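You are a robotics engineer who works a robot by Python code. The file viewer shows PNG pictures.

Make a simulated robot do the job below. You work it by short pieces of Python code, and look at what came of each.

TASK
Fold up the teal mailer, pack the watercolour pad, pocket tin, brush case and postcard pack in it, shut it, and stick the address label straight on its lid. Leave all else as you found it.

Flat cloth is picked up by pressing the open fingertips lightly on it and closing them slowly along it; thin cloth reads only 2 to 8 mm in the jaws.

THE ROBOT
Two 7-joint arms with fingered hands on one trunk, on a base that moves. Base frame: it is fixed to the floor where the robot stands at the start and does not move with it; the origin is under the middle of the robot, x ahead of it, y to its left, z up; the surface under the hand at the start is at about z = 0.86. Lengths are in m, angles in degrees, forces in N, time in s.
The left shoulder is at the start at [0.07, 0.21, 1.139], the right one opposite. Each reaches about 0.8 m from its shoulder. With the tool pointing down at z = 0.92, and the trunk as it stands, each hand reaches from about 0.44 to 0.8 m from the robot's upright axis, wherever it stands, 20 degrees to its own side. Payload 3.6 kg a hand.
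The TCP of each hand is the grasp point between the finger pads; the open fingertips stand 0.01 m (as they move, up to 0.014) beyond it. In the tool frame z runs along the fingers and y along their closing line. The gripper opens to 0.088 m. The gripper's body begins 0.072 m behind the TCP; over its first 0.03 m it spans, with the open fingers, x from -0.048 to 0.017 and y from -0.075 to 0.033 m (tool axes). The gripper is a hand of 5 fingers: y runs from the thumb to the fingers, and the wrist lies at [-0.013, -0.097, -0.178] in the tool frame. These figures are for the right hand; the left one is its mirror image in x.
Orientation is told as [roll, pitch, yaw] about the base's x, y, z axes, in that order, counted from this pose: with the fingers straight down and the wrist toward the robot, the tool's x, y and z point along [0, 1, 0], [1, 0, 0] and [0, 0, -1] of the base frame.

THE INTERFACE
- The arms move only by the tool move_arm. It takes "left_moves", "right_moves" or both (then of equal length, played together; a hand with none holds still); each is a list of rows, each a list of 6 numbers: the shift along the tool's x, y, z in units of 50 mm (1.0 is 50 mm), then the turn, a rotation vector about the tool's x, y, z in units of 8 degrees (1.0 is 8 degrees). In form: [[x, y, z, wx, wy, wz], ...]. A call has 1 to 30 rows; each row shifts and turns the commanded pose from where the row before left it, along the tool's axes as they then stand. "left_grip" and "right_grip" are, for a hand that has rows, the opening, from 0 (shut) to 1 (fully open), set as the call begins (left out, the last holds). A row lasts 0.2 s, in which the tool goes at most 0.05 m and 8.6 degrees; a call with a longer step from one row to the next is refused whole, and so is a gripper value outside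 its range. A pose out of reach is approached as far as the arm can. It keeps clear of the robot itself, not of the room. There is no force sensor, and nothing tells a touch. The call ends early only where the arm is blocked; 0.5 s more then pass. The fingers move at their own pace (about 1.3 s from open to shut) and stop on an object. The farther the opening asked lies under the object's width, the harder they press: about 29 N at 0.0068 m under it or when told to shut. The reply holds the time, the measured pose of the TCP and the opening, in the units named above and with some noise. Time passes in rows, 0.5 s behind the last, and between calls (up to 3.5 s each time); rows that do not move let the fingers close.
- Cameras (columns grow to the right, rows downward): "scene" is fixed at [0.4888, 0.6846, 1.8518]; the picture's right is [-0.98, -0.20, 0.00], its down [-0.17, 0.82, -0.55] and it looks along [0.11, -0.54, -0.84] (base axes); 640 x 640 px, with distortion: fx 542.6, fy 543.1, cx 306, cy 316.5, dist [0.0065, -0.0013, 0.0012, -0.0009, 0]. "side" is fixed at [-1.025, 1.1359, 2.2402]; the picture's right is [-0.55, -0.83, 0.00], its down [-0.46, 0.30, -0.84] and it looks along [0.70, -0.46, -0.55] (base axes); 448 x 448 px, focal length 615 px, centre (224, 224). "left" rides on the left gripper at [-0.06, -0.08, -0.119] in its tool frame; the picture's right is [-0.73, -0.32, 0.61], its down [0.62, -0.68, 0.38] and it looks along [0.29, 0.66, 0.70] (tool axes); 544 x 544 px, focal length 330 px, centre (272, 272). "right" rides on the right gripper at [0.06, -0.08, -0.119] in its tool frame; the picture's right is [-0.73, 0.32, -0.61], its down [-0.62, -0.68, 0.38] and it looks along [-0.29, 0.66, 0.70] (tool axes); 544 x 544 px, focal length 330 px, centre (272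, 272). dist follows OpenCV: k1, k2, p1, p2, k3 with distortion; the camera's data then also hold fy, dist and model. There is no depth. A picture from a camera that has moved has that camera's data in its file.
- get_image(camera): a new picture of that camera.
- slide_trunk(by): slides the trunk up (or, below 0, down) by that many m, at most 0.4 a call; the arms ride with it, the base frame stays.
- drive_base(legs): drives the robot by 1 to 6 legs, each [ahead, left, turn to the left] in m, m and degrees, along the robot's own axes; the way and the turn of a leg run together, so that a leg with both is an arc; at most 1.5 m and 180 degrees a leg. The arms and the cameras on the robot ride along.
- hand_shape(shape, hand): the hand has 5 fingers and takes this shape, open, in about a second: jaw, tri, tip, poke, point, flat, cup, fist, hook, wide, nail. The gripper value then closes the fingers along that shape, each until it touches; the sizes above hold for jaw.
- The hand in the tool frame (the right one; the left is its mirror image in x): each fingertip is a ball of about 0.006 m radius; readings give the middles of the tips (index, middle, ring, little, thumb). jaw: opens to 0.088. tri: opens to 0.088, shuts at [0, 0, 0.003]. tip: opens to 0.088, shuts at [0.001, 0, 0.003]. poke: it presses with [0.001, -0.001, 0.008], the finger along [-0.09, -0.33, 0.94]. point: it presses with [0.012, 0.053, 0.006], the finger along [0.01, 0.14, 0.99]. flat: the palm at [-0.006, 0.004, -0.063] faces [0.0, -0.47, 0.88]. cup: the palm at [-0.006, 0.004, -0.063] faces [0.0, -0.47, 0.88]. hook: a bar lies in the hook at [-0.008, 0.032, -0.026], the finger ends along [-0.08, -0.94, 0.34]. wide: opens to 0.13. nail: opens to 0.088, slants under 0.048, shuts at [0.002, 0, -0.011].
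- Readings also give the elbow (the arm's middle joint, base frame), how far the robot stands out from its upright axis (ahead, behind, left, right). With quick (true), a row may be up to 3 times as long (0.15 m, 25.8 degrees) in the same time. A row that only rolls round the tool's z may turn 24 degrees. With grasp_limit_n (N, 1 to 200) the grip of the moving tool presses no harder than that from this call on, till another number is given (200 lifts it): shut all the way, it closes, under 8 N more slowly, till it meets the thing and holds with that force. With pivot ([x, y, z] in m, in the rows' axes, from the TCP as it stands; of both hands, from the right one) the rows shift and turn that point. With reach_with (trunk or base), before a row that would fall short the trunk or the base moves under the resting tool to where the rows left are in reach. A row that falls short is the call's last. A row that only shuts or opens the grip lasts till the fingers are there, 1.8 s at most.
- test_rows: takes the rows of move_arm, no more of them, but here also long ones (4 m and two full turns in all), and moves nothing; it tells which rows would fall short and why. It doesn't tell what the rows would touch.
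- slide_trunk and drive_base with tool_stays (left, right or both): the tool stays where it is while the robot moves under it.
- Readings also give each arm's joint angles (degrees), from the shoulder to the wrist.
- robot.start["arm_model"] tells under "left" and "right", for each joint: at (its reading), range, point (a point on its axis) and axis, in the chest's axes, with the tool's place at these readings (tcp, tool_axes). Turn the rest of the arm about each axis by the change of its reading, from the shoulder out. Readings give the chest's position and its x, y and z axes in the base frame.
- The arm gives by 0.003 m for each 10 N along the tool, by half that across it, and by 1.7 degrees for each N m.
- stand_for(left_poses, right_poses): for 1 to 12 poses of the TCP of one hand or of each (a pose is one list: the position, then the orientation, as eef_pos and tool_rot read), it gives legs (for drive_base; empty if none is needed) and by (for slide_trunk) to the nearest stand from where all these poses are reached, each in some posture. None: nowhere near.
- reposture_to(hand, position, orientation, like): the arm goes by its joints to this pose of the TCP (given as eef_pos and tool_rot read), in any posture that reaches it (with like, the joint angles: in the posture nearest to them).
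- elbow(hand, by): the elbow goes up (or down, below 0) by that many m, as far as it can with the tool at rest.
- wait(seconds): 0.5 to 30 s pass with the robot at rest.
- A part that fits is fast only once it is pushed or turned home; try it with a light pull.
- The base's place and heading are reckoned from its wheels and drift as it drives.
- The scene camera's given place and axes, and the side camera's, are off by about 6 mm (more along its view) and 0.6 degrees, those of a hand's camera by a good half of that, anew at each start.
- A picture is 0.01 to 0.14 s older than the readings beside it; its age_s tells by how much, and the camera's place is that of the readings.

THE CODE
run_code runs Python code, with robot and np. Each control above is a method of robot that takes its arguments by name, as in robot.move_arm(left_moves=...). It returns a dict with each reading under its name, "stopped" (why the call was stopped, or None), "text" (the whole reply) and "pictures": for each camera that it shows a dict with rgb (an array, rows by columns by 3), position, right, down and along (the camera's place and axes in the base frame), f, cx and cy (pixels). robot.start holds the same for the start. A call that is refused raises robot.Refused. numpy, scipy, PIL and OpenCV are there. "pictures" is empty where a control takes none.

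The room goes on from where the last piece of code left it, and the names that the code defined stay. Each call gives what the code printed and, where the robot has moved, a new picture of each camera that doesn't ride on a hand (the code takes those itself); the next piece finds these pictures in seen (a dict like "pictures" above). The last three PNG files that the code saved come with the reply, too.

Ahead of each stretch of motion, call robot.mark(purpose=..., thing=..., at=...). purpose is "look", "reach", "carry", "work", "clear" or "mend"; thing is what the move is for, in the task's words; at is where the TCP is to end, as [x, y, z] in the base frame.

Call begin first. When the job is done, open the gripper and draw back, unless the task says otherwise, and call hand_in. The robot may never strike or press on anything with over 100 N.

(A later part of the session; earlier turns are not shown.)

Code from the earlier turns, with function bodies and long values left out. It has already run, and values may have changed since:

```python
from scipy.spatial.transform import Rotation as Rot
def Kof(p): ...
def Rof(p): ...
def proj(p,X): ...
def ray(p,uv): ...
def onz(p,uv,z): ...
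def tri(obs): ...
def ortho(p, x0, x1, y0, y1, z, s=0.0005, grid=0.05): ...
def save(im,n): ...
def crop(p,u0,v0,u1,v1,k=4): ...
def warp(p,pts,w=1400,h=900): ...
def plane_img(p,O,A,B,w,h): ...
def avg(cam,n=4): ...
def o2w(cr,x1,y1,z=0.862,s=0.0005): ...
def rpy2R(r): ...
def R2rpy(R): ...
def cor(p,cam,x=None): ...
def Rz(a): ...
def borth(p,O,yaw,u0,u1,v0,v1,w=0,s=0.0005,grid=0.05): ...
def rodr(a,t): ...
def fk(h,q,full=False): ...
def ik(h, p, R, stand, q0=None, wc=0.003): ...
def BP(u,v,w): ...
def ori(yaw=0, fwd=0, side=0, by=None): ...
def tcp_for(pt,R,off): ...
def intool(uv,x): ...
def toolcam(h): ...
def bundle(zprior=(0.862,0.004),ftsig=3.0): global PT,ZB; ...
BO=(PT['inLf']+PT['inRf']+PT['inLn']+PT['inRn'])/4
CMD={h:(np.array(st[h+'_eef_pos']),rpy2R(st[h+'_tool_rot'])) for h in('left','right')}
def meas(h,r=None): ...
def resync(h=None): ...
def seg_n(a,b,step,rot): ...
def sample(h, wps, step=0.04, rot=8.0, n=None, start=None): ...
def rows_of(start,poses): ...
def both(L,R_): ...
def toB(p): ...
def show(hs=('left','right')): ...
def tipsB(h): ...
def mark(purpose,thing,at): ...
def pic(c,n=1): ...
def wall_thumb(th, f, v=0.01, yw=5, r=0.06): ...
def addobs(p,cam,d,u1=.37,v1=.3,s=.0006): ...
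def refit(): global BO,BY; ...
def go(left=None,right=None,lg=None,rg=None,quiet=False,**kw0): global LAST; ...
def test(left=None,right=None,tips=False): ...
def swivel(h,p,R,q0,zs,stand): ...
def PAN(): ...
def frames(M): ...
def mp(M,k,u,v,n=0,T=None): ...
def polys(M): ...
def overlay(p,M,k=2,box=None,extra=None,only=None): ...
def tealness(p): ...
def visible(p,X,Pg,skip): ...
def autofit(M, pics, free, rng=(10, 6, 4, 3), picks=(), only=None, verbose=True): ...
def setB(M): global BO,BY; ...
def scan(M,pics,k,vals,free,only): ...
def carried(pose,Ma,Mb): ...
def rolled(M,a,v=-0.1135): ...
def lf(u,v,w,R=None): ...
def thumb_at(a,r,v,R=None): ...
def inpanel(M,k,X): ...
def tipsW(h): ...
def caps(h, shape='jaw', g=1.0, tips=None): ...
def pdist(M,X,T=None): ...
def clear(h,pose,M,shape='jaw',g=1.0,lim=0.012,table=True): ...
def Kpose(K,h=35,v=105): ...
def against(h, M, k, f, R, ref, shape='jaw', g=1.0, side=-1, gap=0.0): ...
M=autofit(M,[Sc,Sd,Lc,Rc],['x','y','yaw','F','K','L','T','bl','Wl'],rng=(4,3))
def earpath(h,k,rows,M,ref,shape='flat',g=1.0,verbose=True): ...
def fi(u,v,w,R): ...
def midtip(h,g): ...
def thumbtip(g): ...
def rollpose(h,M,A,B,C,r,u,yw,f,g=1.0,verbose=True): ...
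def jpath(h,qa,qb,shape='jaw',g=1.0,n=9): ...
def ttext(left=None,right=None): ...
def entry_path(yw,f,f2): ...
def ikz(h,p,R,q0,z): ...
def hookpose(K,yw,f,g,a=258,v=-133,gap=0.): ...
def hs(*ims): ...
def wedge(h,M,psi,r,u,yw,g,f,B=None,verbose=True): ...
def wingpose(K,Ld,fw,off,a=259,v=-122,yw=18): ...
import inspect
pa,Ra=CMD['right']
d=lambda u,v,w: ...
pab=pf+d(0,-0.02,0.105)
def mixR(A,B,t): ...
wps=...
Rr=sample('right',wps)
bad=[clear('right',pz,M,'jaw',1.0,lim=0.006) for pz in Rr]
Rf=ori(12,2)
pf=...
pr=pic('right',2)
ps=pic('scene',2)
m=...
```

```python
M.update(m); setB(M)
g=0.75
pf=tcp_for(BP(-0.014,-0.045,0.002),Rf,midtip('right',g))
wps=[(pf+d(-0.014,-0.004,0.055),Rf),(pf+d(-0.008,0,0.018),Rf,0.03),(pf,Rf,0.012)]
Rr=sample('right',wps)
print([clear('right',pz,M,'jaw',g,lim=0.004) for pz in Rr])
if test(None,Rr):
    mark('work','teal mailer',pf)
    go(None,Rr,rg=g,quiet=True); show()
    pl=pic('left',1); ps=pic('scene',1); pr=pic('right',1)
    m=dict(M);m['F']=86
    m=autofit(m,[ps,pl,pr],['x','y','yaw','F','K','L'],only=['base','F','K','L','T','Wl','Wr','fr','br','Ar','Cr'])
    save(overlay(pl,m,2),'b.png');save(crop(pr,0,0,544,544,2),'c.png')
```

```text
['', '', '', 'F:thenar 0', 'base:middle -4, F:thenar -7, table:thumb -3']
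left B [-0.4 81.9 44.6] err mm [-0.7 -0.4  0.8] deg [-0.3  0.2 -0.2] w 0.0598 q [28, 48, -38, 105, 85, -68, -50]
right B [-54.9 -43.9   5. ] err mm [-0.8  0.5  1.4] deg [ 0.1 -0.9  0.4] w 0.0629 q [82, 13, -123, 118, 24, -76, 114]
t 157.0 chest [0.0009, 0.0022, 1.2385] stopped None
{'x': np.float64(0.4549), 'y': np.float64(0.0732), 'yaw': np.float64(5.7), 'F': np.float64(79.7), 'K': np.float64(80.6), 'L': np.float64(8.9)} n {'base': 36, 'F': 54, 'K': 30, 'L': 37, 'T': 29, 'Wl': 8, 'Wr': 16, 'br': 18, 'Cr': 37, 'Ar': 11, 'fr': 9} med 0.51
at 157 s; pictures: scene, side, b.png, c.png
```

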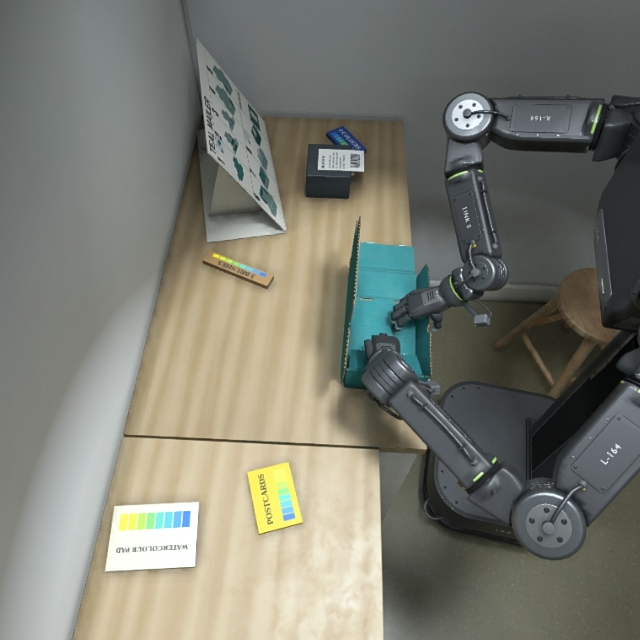

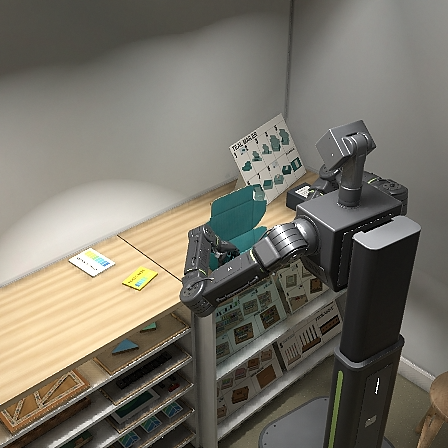

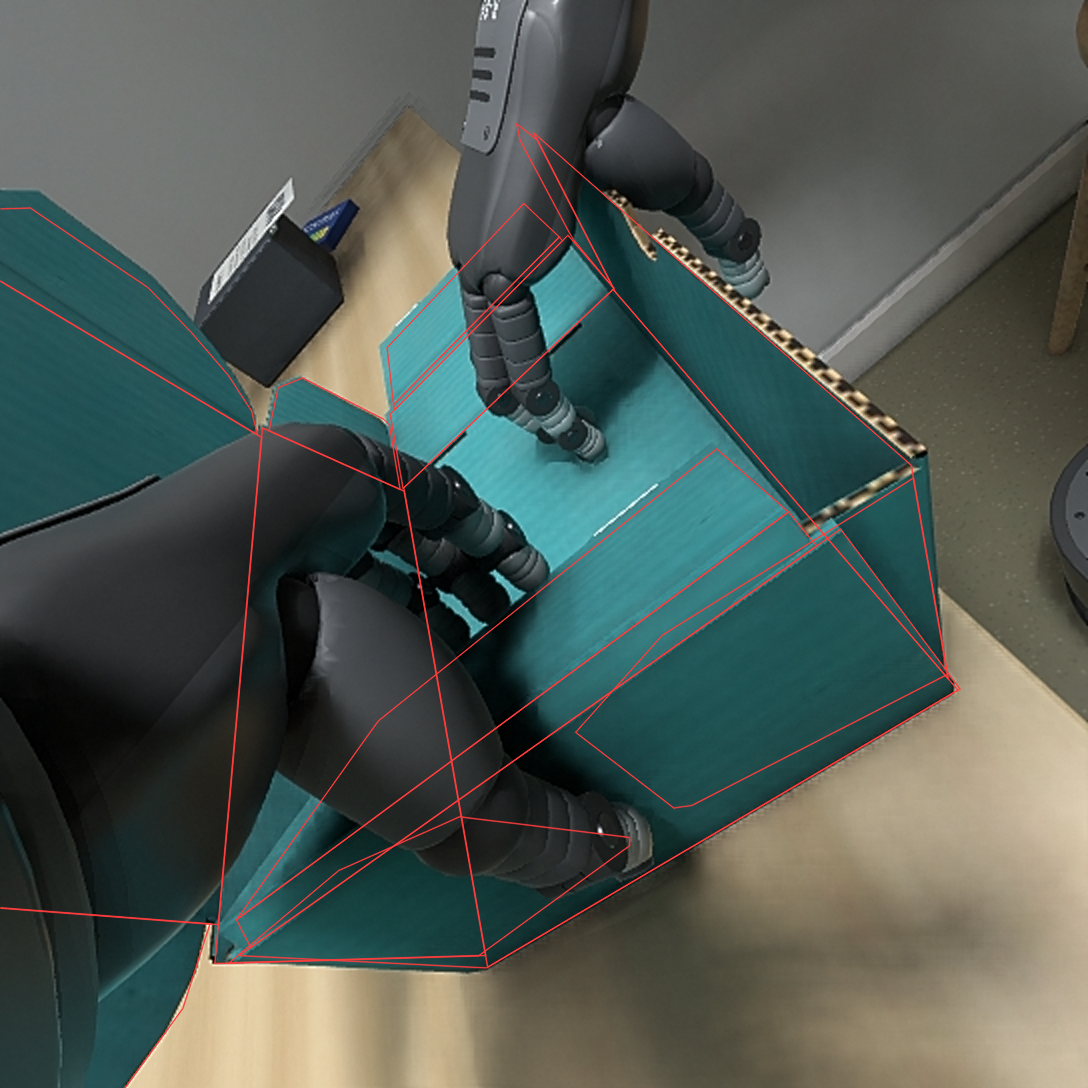

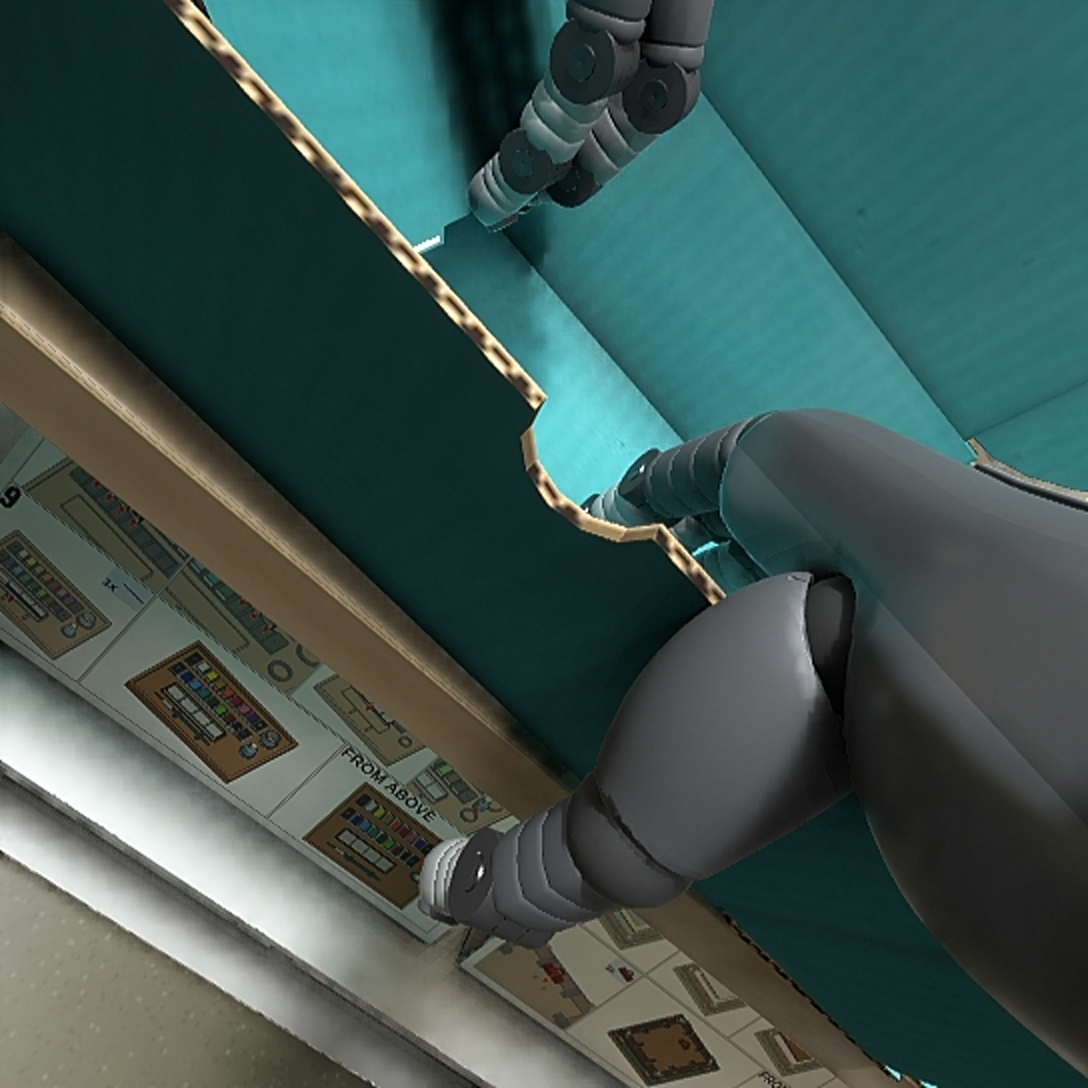

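```python
M.update(m); setB(M)
pa,Ra=CMD['right']; g=0.75
print(clear('right',meas('right'),M,'jaw',g,lim=0.012))
piv=pa+Ra@midtip('right',g); print(toB(piv)*1000, np.round(tipsB('right')*1000,1))
for f in (-4,-7,-9,-11):
    R1=Ra@Rot.from_euler('x',-(f-2),degrees=True).as_matrix()
    p1=tcp_for(piv+d(0,0,-0.0015),R1,midtip('right',g)); mm_=dict(M);mm_['F']=89
    print(f,clear('right',(p1,R1),mm_,'jaw',g,lim=0.012), ttext(None,sample('right',[(p1,R1)],rot=3)))
print(np.round(tipsB('left')*1000,1), toB(CMD['left'][0]+CMD['left'][1]@thumbtip(0.65))*1000)
print(robot.start['arm_model']['right'])
```

```text
base:middle -2, F:palm 5, table:thumb -2
[-26.9072767  -42.21973867   2.        ] [[ -29.8  -27.7    4.3]
 [ -30.3  -42.     4.7]
 [ -25.8  -54.8    7.4]
 [ -24.2  -67.8   18.7]
 [-110.4  -44.6    0. ]]
-4 base:middle -6, F:palm 4, table:middle -3 ok
-7 base:middle -6, F:thenar 7, table:middle -3 ok
-9 base:middle -6, F:thenar 6, table:middle -3 ok
-11 base:middle -6, F:thenar 4, table:middle -3 ok
[[ -8.   47.6  44.7]
 [  7.1  49.5  44. ]
 [ 20.9  50.8  48.3]
 [ 32.4  55.1  56.6]
 [ -4.7 120.3  39. ]] [ -4.370739   118.32887863  39.0333712 ]
{'at': [122.61, 55.26, -96.74, 107.94, 84.29, -80.93, 53.32], 'range': [[-66.0, 170.0], [-23.0, 147.0], [-147.0, 147.0], [2.0, 144.0], [-164.0, 164.0], [-81.0, 81.0], [-172.0, 172.0]], 'point': [[0.0671, -0.1424, 0.0003], [0.0671, -0.2103, 0.0003], [0.1112, -0.286, 0.0287], [0.236, -0.4459, 0.1049], [0.3087, -0.3899, 0.138], [0.4207, -0.2331, 0.1838], [0.454, -0.2332, 0.14]], 'axis': [[0.0, -1.0, 0.0], [0.5411, 0.0, -0.841], [0.4792, -0.8217, 0.3083], [-0.4562, 0.0669, 0.8874], [0.5658, 0.7915, 0.2312], [0.6381, -0.5979, 0.4852], [0.6049, -0.0006, -0.7963]], 'slides': [False, False, False, False, False, False, False], 'tcp': [0.5183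, -0.2206, 0.0064], 'tool_axes': [[0.0008, 1.0, -0.0001], [1.0, -0.0008, 0.0039], [0.0039, -0.0001, -1.0]]}
at 157 s; pictures: scene, side
```

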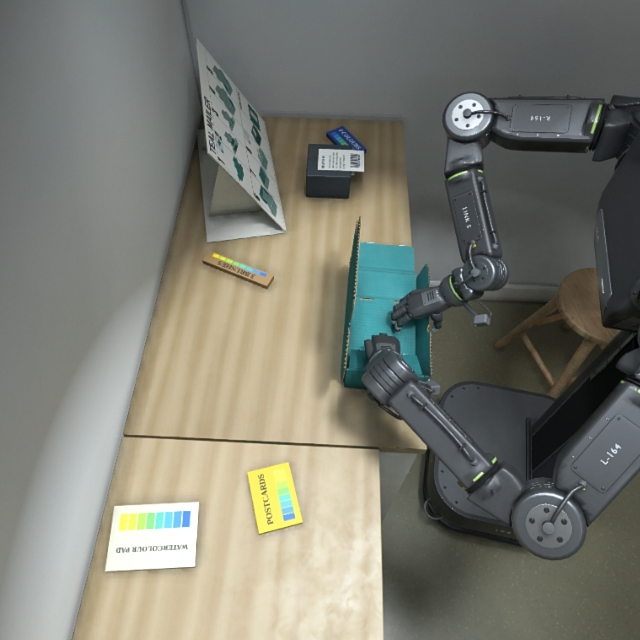

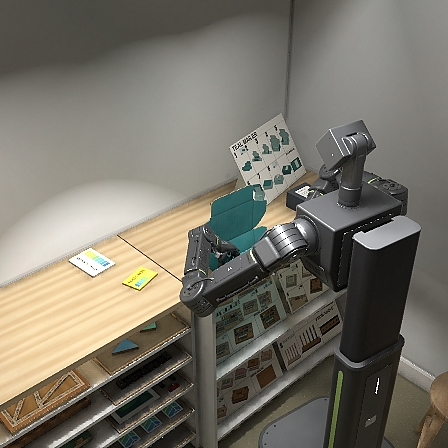

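```python
N_,X_,r_=caps('right','jaw',g);pm,Rm=meas('right');dd=pdist(M,X_@Rm.T+pm)['F']-r_
print({n:round(dd[N_==n].min()*1000,1) for n in ('thenar','thumb','palm')})
f=-8.5
R1=Ra@Rot.from_euler('x',-(f-2),degrees=True).as_matrix()
p1=tcp_for(piv+d(0,0,-0.0022),R1,midtip('right',g))
p0_=tcp_for(piv+d(0,0,-0.0022),Ra,midtip('right',g))
Rr=sample('right',[(p0_,Ra,0.002),(p1,R1)],rot=3)
pl_,Rl_=CMD['left']
L=sample('left',[(pl_,Rl_),(pl_+d(0,-0.001,-0.0003),Rl_)],n=len(Rr))
if test(L,Rr):
    go(L,Rr,quiet=True); show()
    pl=pic('left',1); ps=pic('scene',1); pr=pic('right',1)
    m=dict(M);m['F']=86
    m=autofit(m,[ps,pl,pr],['x','y','yaw','F','K','L'],only=['base','F','K','L','T','Wl','Wr','fr','br','Ar','Cr'])
    save(overlay(pl,m,2),'b.png');save(crop(pr,0,0,544,544,2),'c.png')
```

```text
{'thenar': np.float64(6.3), 'thumb': np.float64(18.7), 'palm': np.float64(4.9)}
left B [-4.5 83.2 44.2] err mm [-1.2  0.5  0.7] deg [-0.2 -0.  -0.3] w 0.0592 q [29, 48, -38, 105, 85, -68, -50]
right B [-67.  -36.3  13.8] err mm [-1.1  2.2  5.3] deg [ 0.3 -2.1 -0.1] w 0.0685 q [85, 13, -119, 115, 39, -71, 106]
t 158.6 chest [-0.0009, -0.0003, 1.2375] stopped None
{'x': np.float64(0.4603), 'y': np.float64(0.0749), 'yaw': np.float64(7.1), 'F': np.float64(77.1), 'K': np.float64(81.6), 'L': np.float64(7.2)} n {'base': 34, 'F': 68, 'K': 27, 'L': 38, 'T': 26, 'Wl': 8, 'Wr': 17, 'br': 20, 'fr': 21, 'Ar': 12, 'Cr': 53} med 0.48
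at 159 s; pictures: scene, side, b.png, c.png
```

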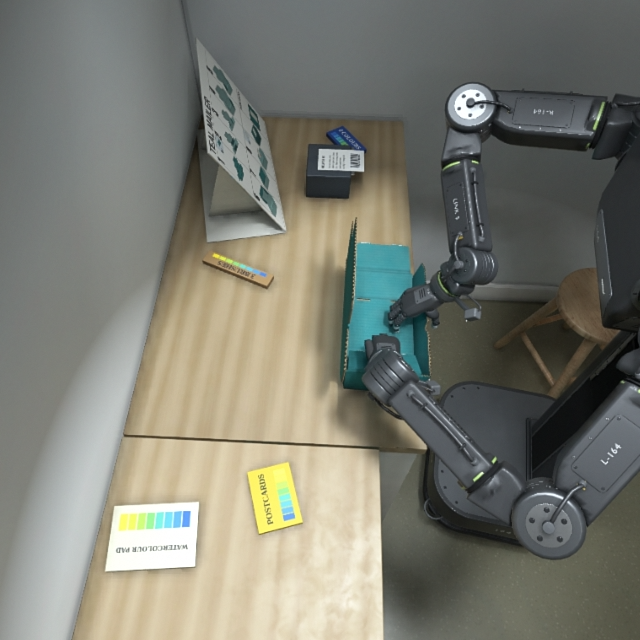

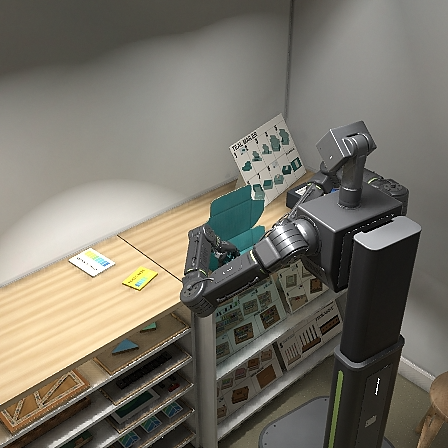

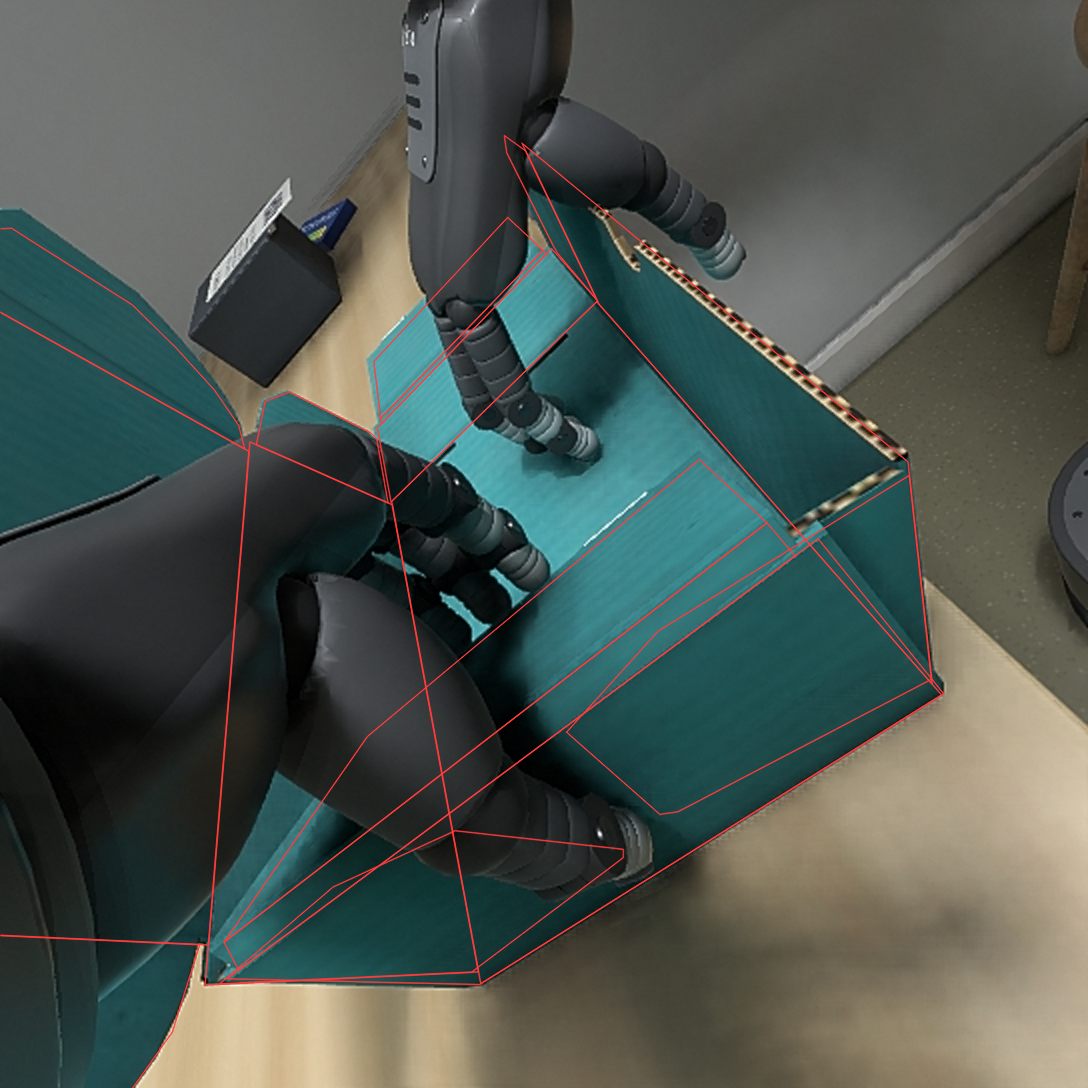

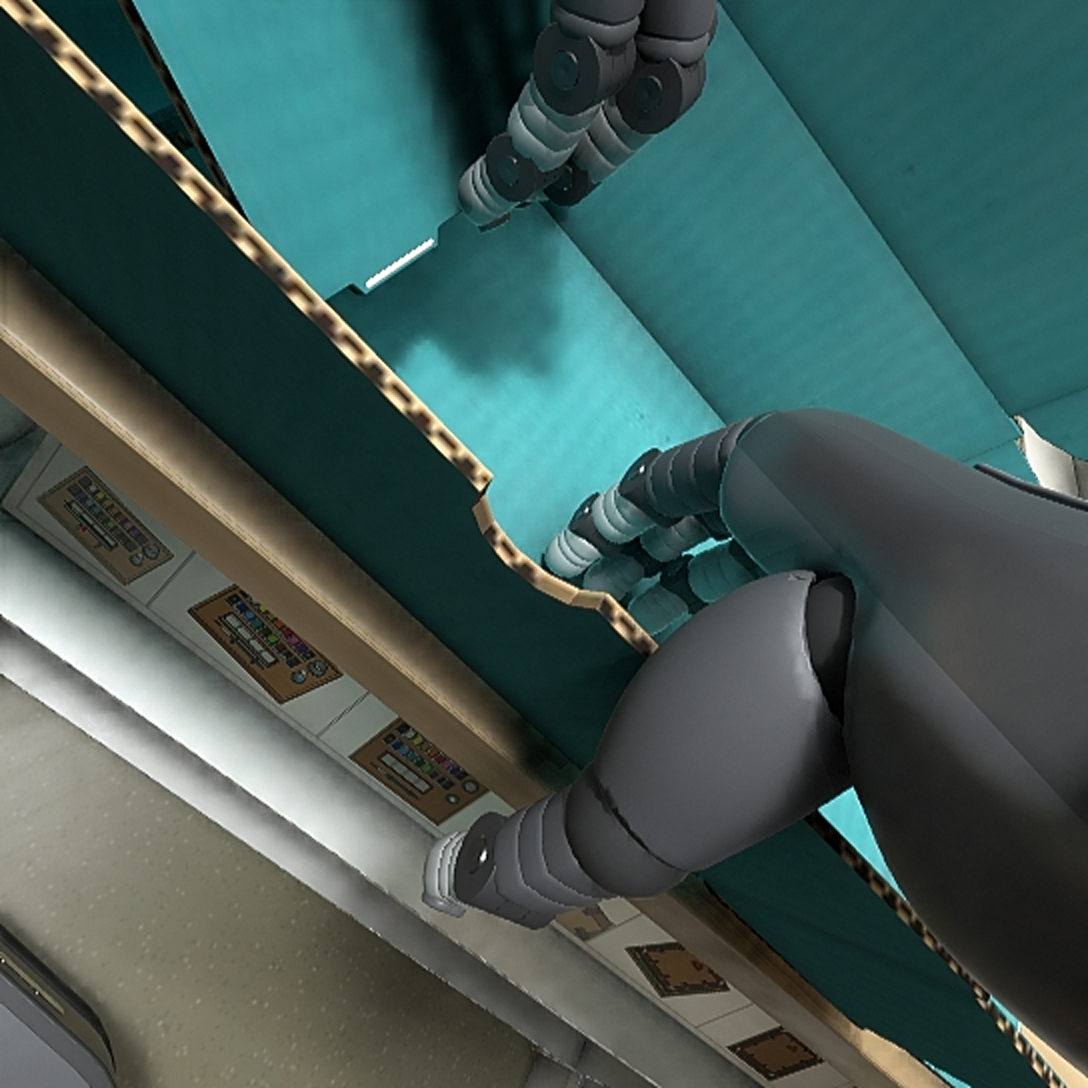

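```python
M.update(m); setB(M)
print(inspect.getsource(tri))
for a,b in [((584,546),(433,240)),((647,492),(366,290))]:
    X=tri([pl,pr],[np.array(a)/2-.25,np.array(b)/2-.25]) if len(inspect.signature(tri).parameters)==2 else tri(pl,np.array(a)/2-.25,pr,np.array(b)/2-.25)
    print(X)
    X=X[0] if isinstance(X,tuple) else X
    q=toB(X)*1000; print(q, 'psi',90+np.degrees(np.arctan2(77.5-q[2],108-q[1])), np.hypot(77.5-q[2],108-q[1]))
print(np.round(tipsB('left')*1000,1)); print(np.round(tipsB('right')*1000,1))
```

```text
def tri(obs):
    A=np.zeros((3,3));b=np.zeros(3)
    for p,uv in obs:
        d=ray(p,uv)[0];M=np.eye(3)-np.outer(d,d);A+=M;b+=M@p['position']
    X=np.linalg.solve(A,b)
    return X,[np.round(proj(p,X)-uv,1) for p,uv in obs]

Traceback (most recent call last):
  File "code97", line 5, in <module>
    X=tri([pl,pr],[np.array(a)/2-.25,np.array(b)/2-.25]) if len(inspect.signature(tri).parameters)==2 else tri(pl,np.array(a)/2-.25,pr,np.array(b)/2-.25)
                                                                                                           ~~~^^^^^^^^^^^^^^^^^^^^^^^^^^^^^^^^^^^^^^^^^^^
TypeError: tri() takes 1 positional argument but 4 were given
at 159 s; pictures: none, as the robot has not moved
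```

```python
for a,b in [((584,546),(433,240)),((647,492),(366,290))]:
    X,e=tri([(pl,np.array(a)/2-.25),(pr,np.array(b)/2-.25)])
    q=toB(X)*1000; print(q,e, 'psi',90+np.degrees(np.arctan2(77.5-q[2],108-q[1])), np.hypot(77.5-q[2],108-q[1]))
print(np.round(tipsB('left')*1000,1)); print(np.round(tipsB('right')*1000,1))
pl=pic('left',4);pr=pic('right',4)
save(crop(pl,360,200,480,320,8),'b.png');save(crop(pl,80,440,200,544,8),'a.png');save(crop(pr,160,0,340,180,5),'c.png')
```

```text
[-26.45927443  45.53567424  38.22188788] [array([-1. , -0.1]), array([-1.2,  0.5])] psi 122.1620390783873 73.78727589410254
[-48.97023917  44.84965839  37.69597384] [array([-0.8, -0. ]), array([-1. ,  0.3])] psi 122.22346852480447 74.64801499934758
[[-13.3  47.9  44.1]
 [  2.2  48.2  43.6]
 [ 15.5  50.4  48.1]
 [ 27.6  53.   56.2]
 [ -7.3 120.2  38.6]]
[[ -36.   -26.6    6.8]
 [ -32.7  -40.5    5.5]
 [ -32.3  -53.8    9.9]
 [ -29.3  -66.6   21.1]
 [-114.5  -39.9   16.1]]
at 159 s; pictures: b.png, a.png, c.png
```

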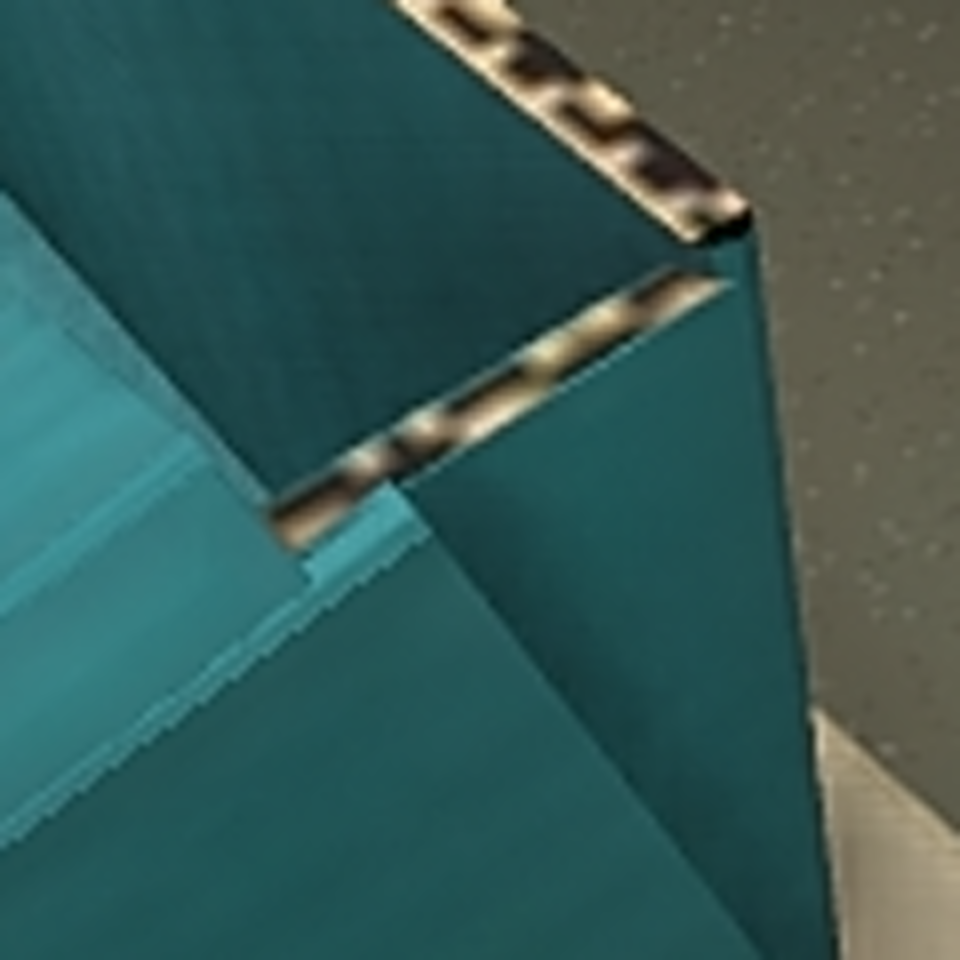

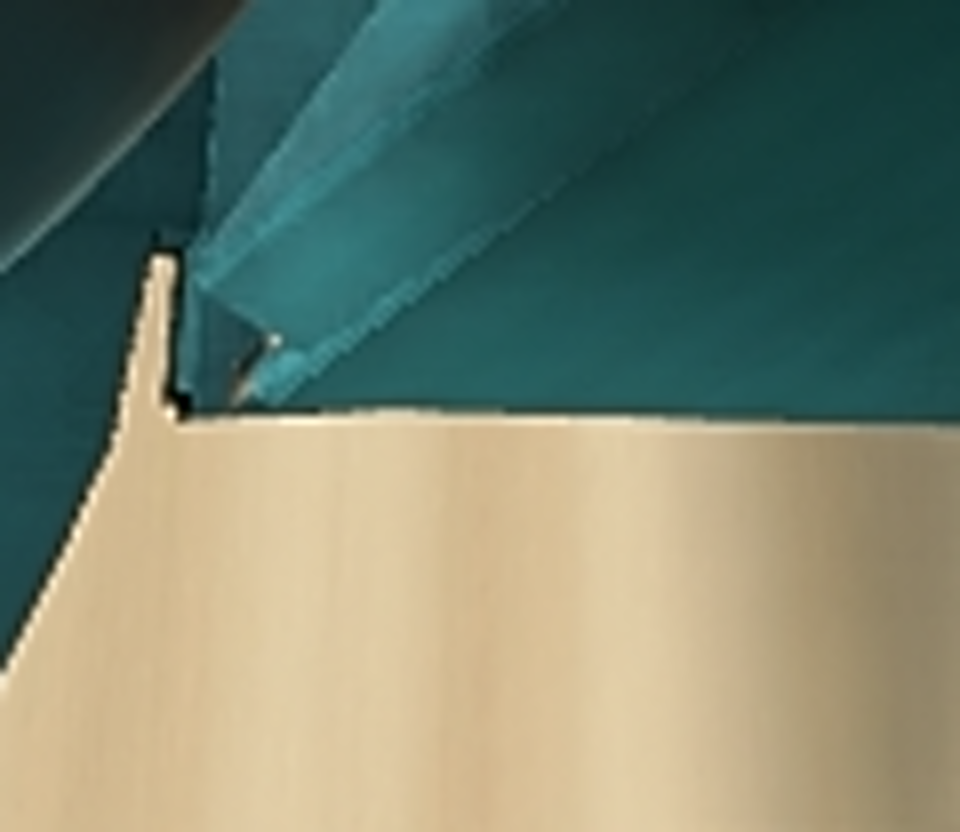

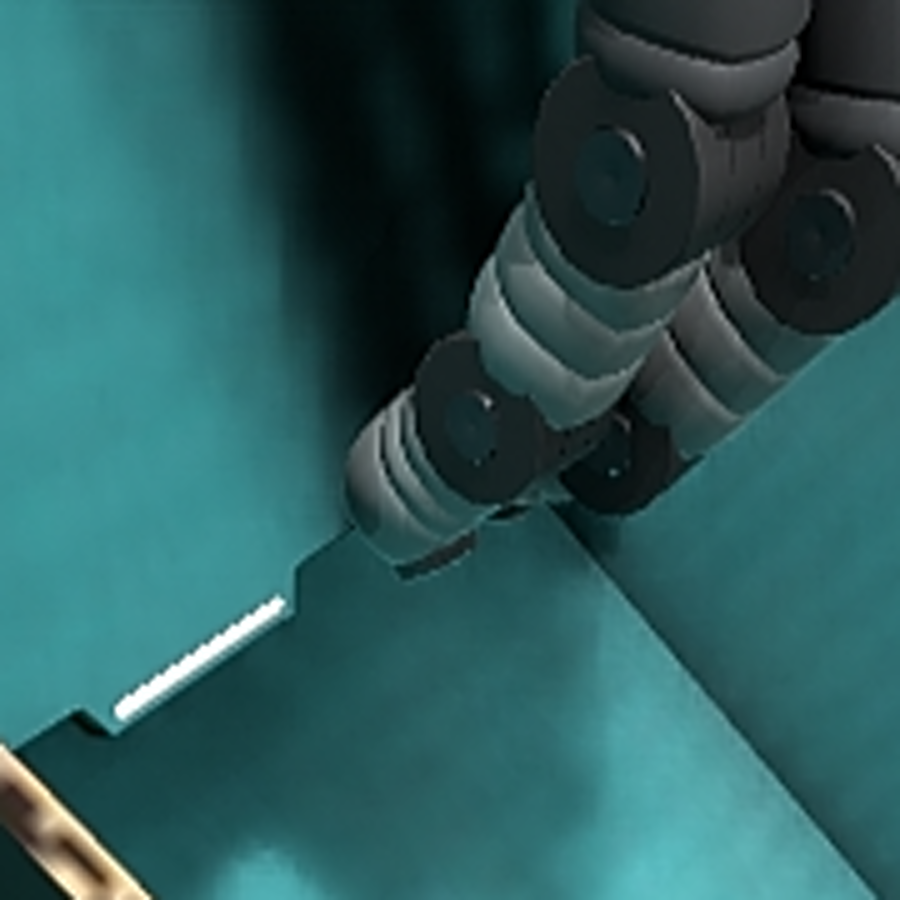

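```python
def fitall(M0,free=('x','y','yaw','F','K','L'),only=('base','F','K','L','T','Wl','Wr','fr','br','Ar','Cr'),n=1,cams=('scene','left','right'),**init):
    global pl,pr,ps
    P={c:pic(c,n) for c in cams}; pl=P.get('left');pr=P.get('right');ps=P.get('scene')
    m0=dict(M0);m0.update(init)
    return autofit(m0,list(P.values()),list(free),only=list(only) if only else None)
pa,Ra=CMD['left']; gl=0.65
th=pa+Ra@thumbtip(gl)
R1=Ra@Rot.from_euler('x',-2.5,degrees=True).as_matrix()
p1=tcp_for(th+d(0,-0.0003,0),R1,thumbtip(gl))
print(toB(pa+Ra@midtip('left',gl))*1000,toB(p1+R1@midtip('left',gl))*1000)
L=sample('left',[(p1,R1)],n=2)
if test(L,None):
    go(L,None,quiet=True); show()
    m=fitall(M,F=83)
    save(overlay(pl,m,2),'b.png');save(crop(pr,0,0,544,544,2),'c.png')
```

```text
[ 2.53426762 47.03679888 43.5       ] [ 2.53209391 47.01075982 46.52258955]
left B [-7.2 82.7 44.3] err mm [-0.5  1.1 -0.7] deg [ 0.3 -0.1 -0.3] w 0.0553 q [27, 48, -37, 105, 87, -67, -52]
right B [-71.4 -35.   12.7] err mm [0.9 2.9 4.2] deg [ 0.2 -1.4 -0. ] w 0.0668 q [85, 13, -119, 115, 40, -70, 106]
t 159.7 chest [0.0009, 0.0009, 1.2381] stopped None
{'x': np.float64(0.4573), 'y': np.float64(0.0742), 'yaw': np.float64(7.4), 'F': np.float64(87.1), 'K': np.float64(79.5), 'L': np.float64(9.2)} n {'base': 44, 'F': 64, 'K': 33, 'L': 40, 'T': 25, 'Wl': 9, 'Wr': 15, 'fr': 17, 'Ar': 14, 'Cr': 54, 'br': 11} med 0.54
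at 160 s; pictures: scene, side, b.png, c.png
```

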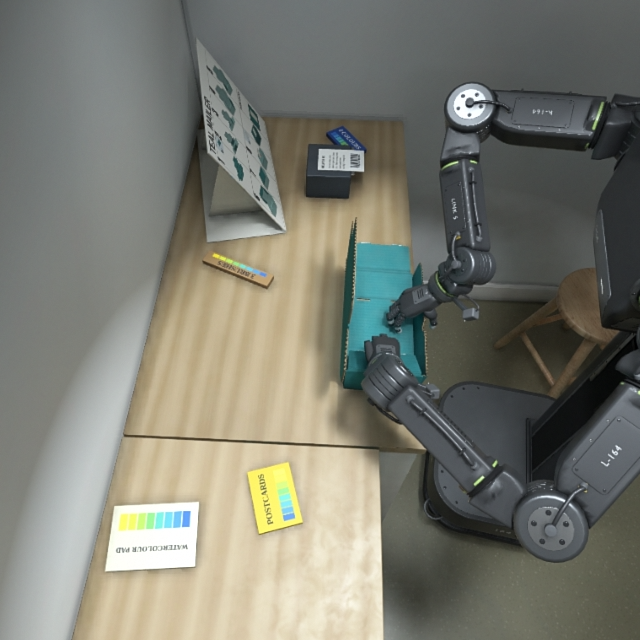

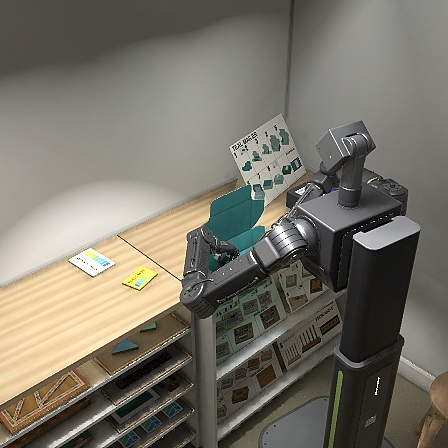

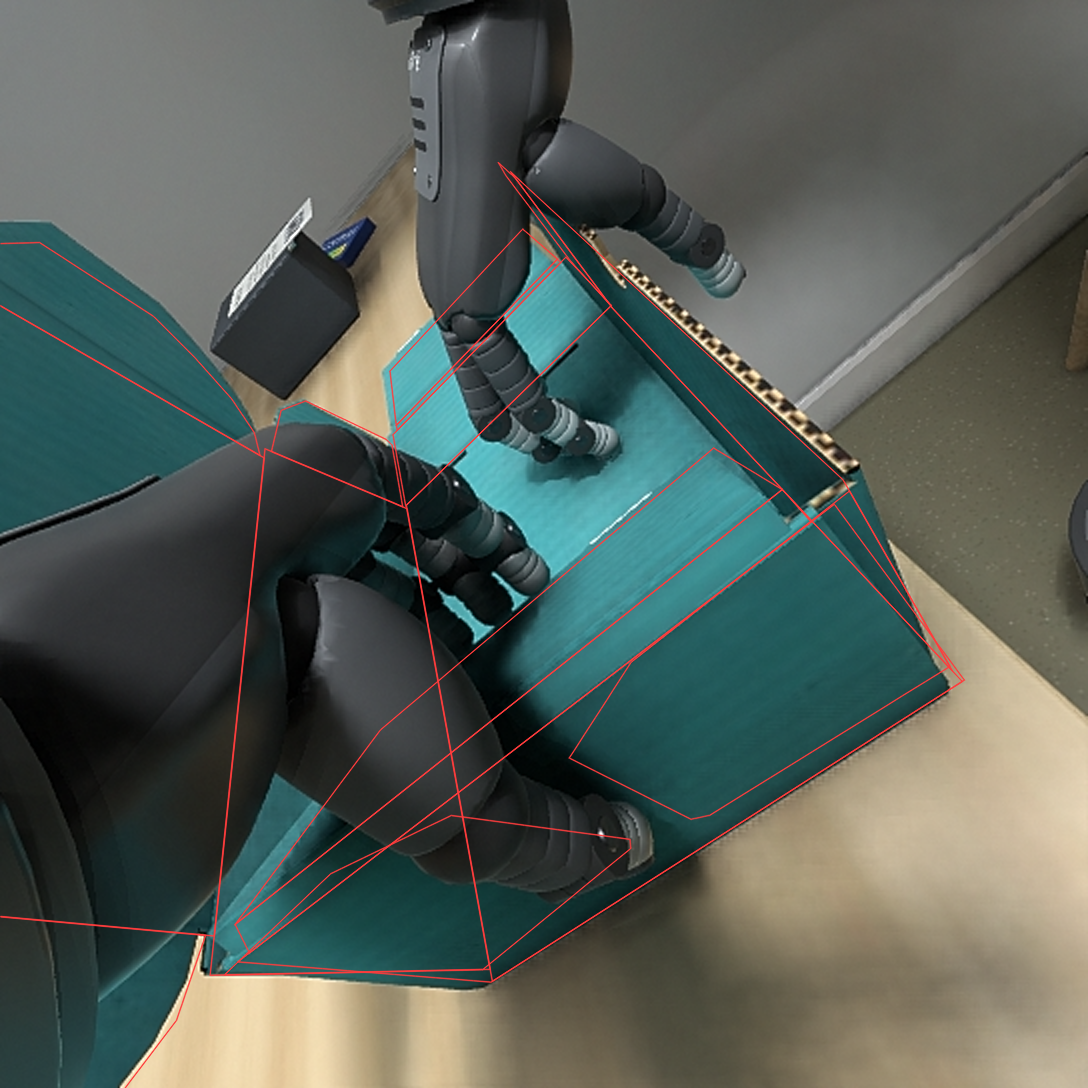

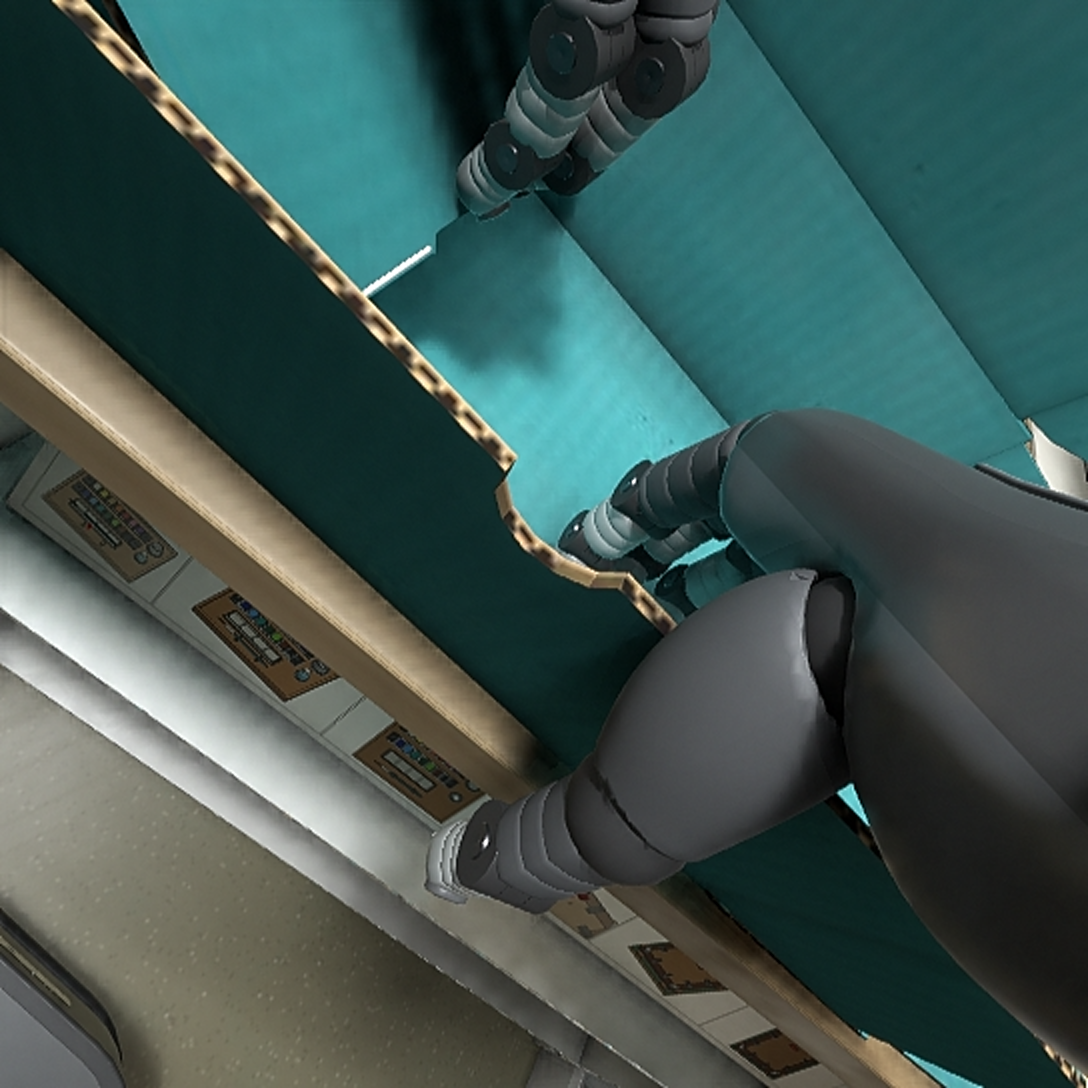

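```python
M.update(m); M['x']=0.4588; M['y']=0.0745; setB(M)
def rollto(h,psi,r,u,thv,thw,yw=85):
    # fingers on the inner flap at psi / r, thumb at (thv,thw): gives pose and grip
    sv=1 if h=='left' else -1
    B=np.radians(min(psi/2,88));a=np.radians(psi-90)
    hv,hw=113.5-6.3*np.sin(B),74.3+6.3*np.cos(B)
    fv,fw=hv-r*np.cos(a)-7.2*np.sin(a),hw-r*np.sin(a)+7.2*np.cos(a)
    dist=np.hypot(thv-fv,thw-fw)/np.sin(np.radians(yw))-9/np.tan(np.radians(yw))
    g=float(np.clip((dist-13)/87,0,1));f=np.degrees(np.arctan2(fw-thw,thv-fv))+np.degrees(np.arctan2(2*g,dist))
    R=ori(-sv*yw,f);p=tcp_for(BP(u/1e3,sv*fv/1e3,fw/1e3),R,midtip(h,g))
    print(psi,'g %.2f fwd %.1f'%(g,f),'mid',np.round(toB(p+R@midtip(h,g))*1000,1),'th',np.round(toB(p+R@thumbtip(g))*1000,1))
    return (p,R),g
pa,Ra=CMD['left'];print(toB(pa+Ra@midtip('left',gl))*1000,toB(pa+Ra@thumbtip(gl))*1000,np.round(tipsB('left')*1000,1))
pz,gl=rollto('left',134,63,3,118.5,36,yw=90)
L=sample('left',[pz],n=2)
if test(L,None):
    go(L,None,lg=gl,quiet=True); show(); print(np.round(tipsB('left')*1000,1))
    m=fitall(M)
    save(crop(pl,0,100,544,544,2),'b.png');save(crop(pr,0,0,544,544,2),'c.png')
```

```text
[ 4.29285504 47.20291414 46.52258955] [ -4.88210751 116.304583    38.7333712 ] [[-10.1  49.2  45.5]
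 [  3.3  50.3  45.9]
 [ 17.   51.5  48.7]
 [ 30.1  54.   57.4]
 [ -5.4 119.3  37.6]]
134 g 0.55 fwd 3.1 mid [ 3.  57.4 38.2] th [ -6.  118.5  36. ]
left B [-5.2 91.2 39.6] err mm [0.8 3.4 0.1] deg [ 0.2  0.1 -0.1] w 0.0357 q [29, 48, -39, 106, 84, -69, -49]
right B [-69.7 -34.9  12.6] err mm [1.4 2.4 4.1] deg [ 0.2 -1.5 -0.2] w 0.065 q [85, 14, -119, 115, 40, -70, 106]
t 160.8 chest [0.0007, 0.003, 1.2388] stopped None
[[ -9.8  71.3  38.4]
 [  3.5  68.9  37.3]
 [ 17.1  66.6  41.1]
 [ 31.2  68.5  50.9]
 [ -3.6 118.3  36.3]]
{'x': np.float64(0.4587), 'y': np.float64(0.0729), 'yaw': np.float64(7.1), 'F': np.float64(85.9), 'K': np.float64(80.4), 'L': np.float64(8.4)} n {'base': 44, 'F': 66, 'K': 26, 'L': 37, 'T': 26, 'Wl': 5, 'Wr': 17, 'br': 17, 'fr': 16, 'Cr': 54, 'Ar': 13} med 0.48
at 162 s; pictures: scene, side, b.png, c.png
```

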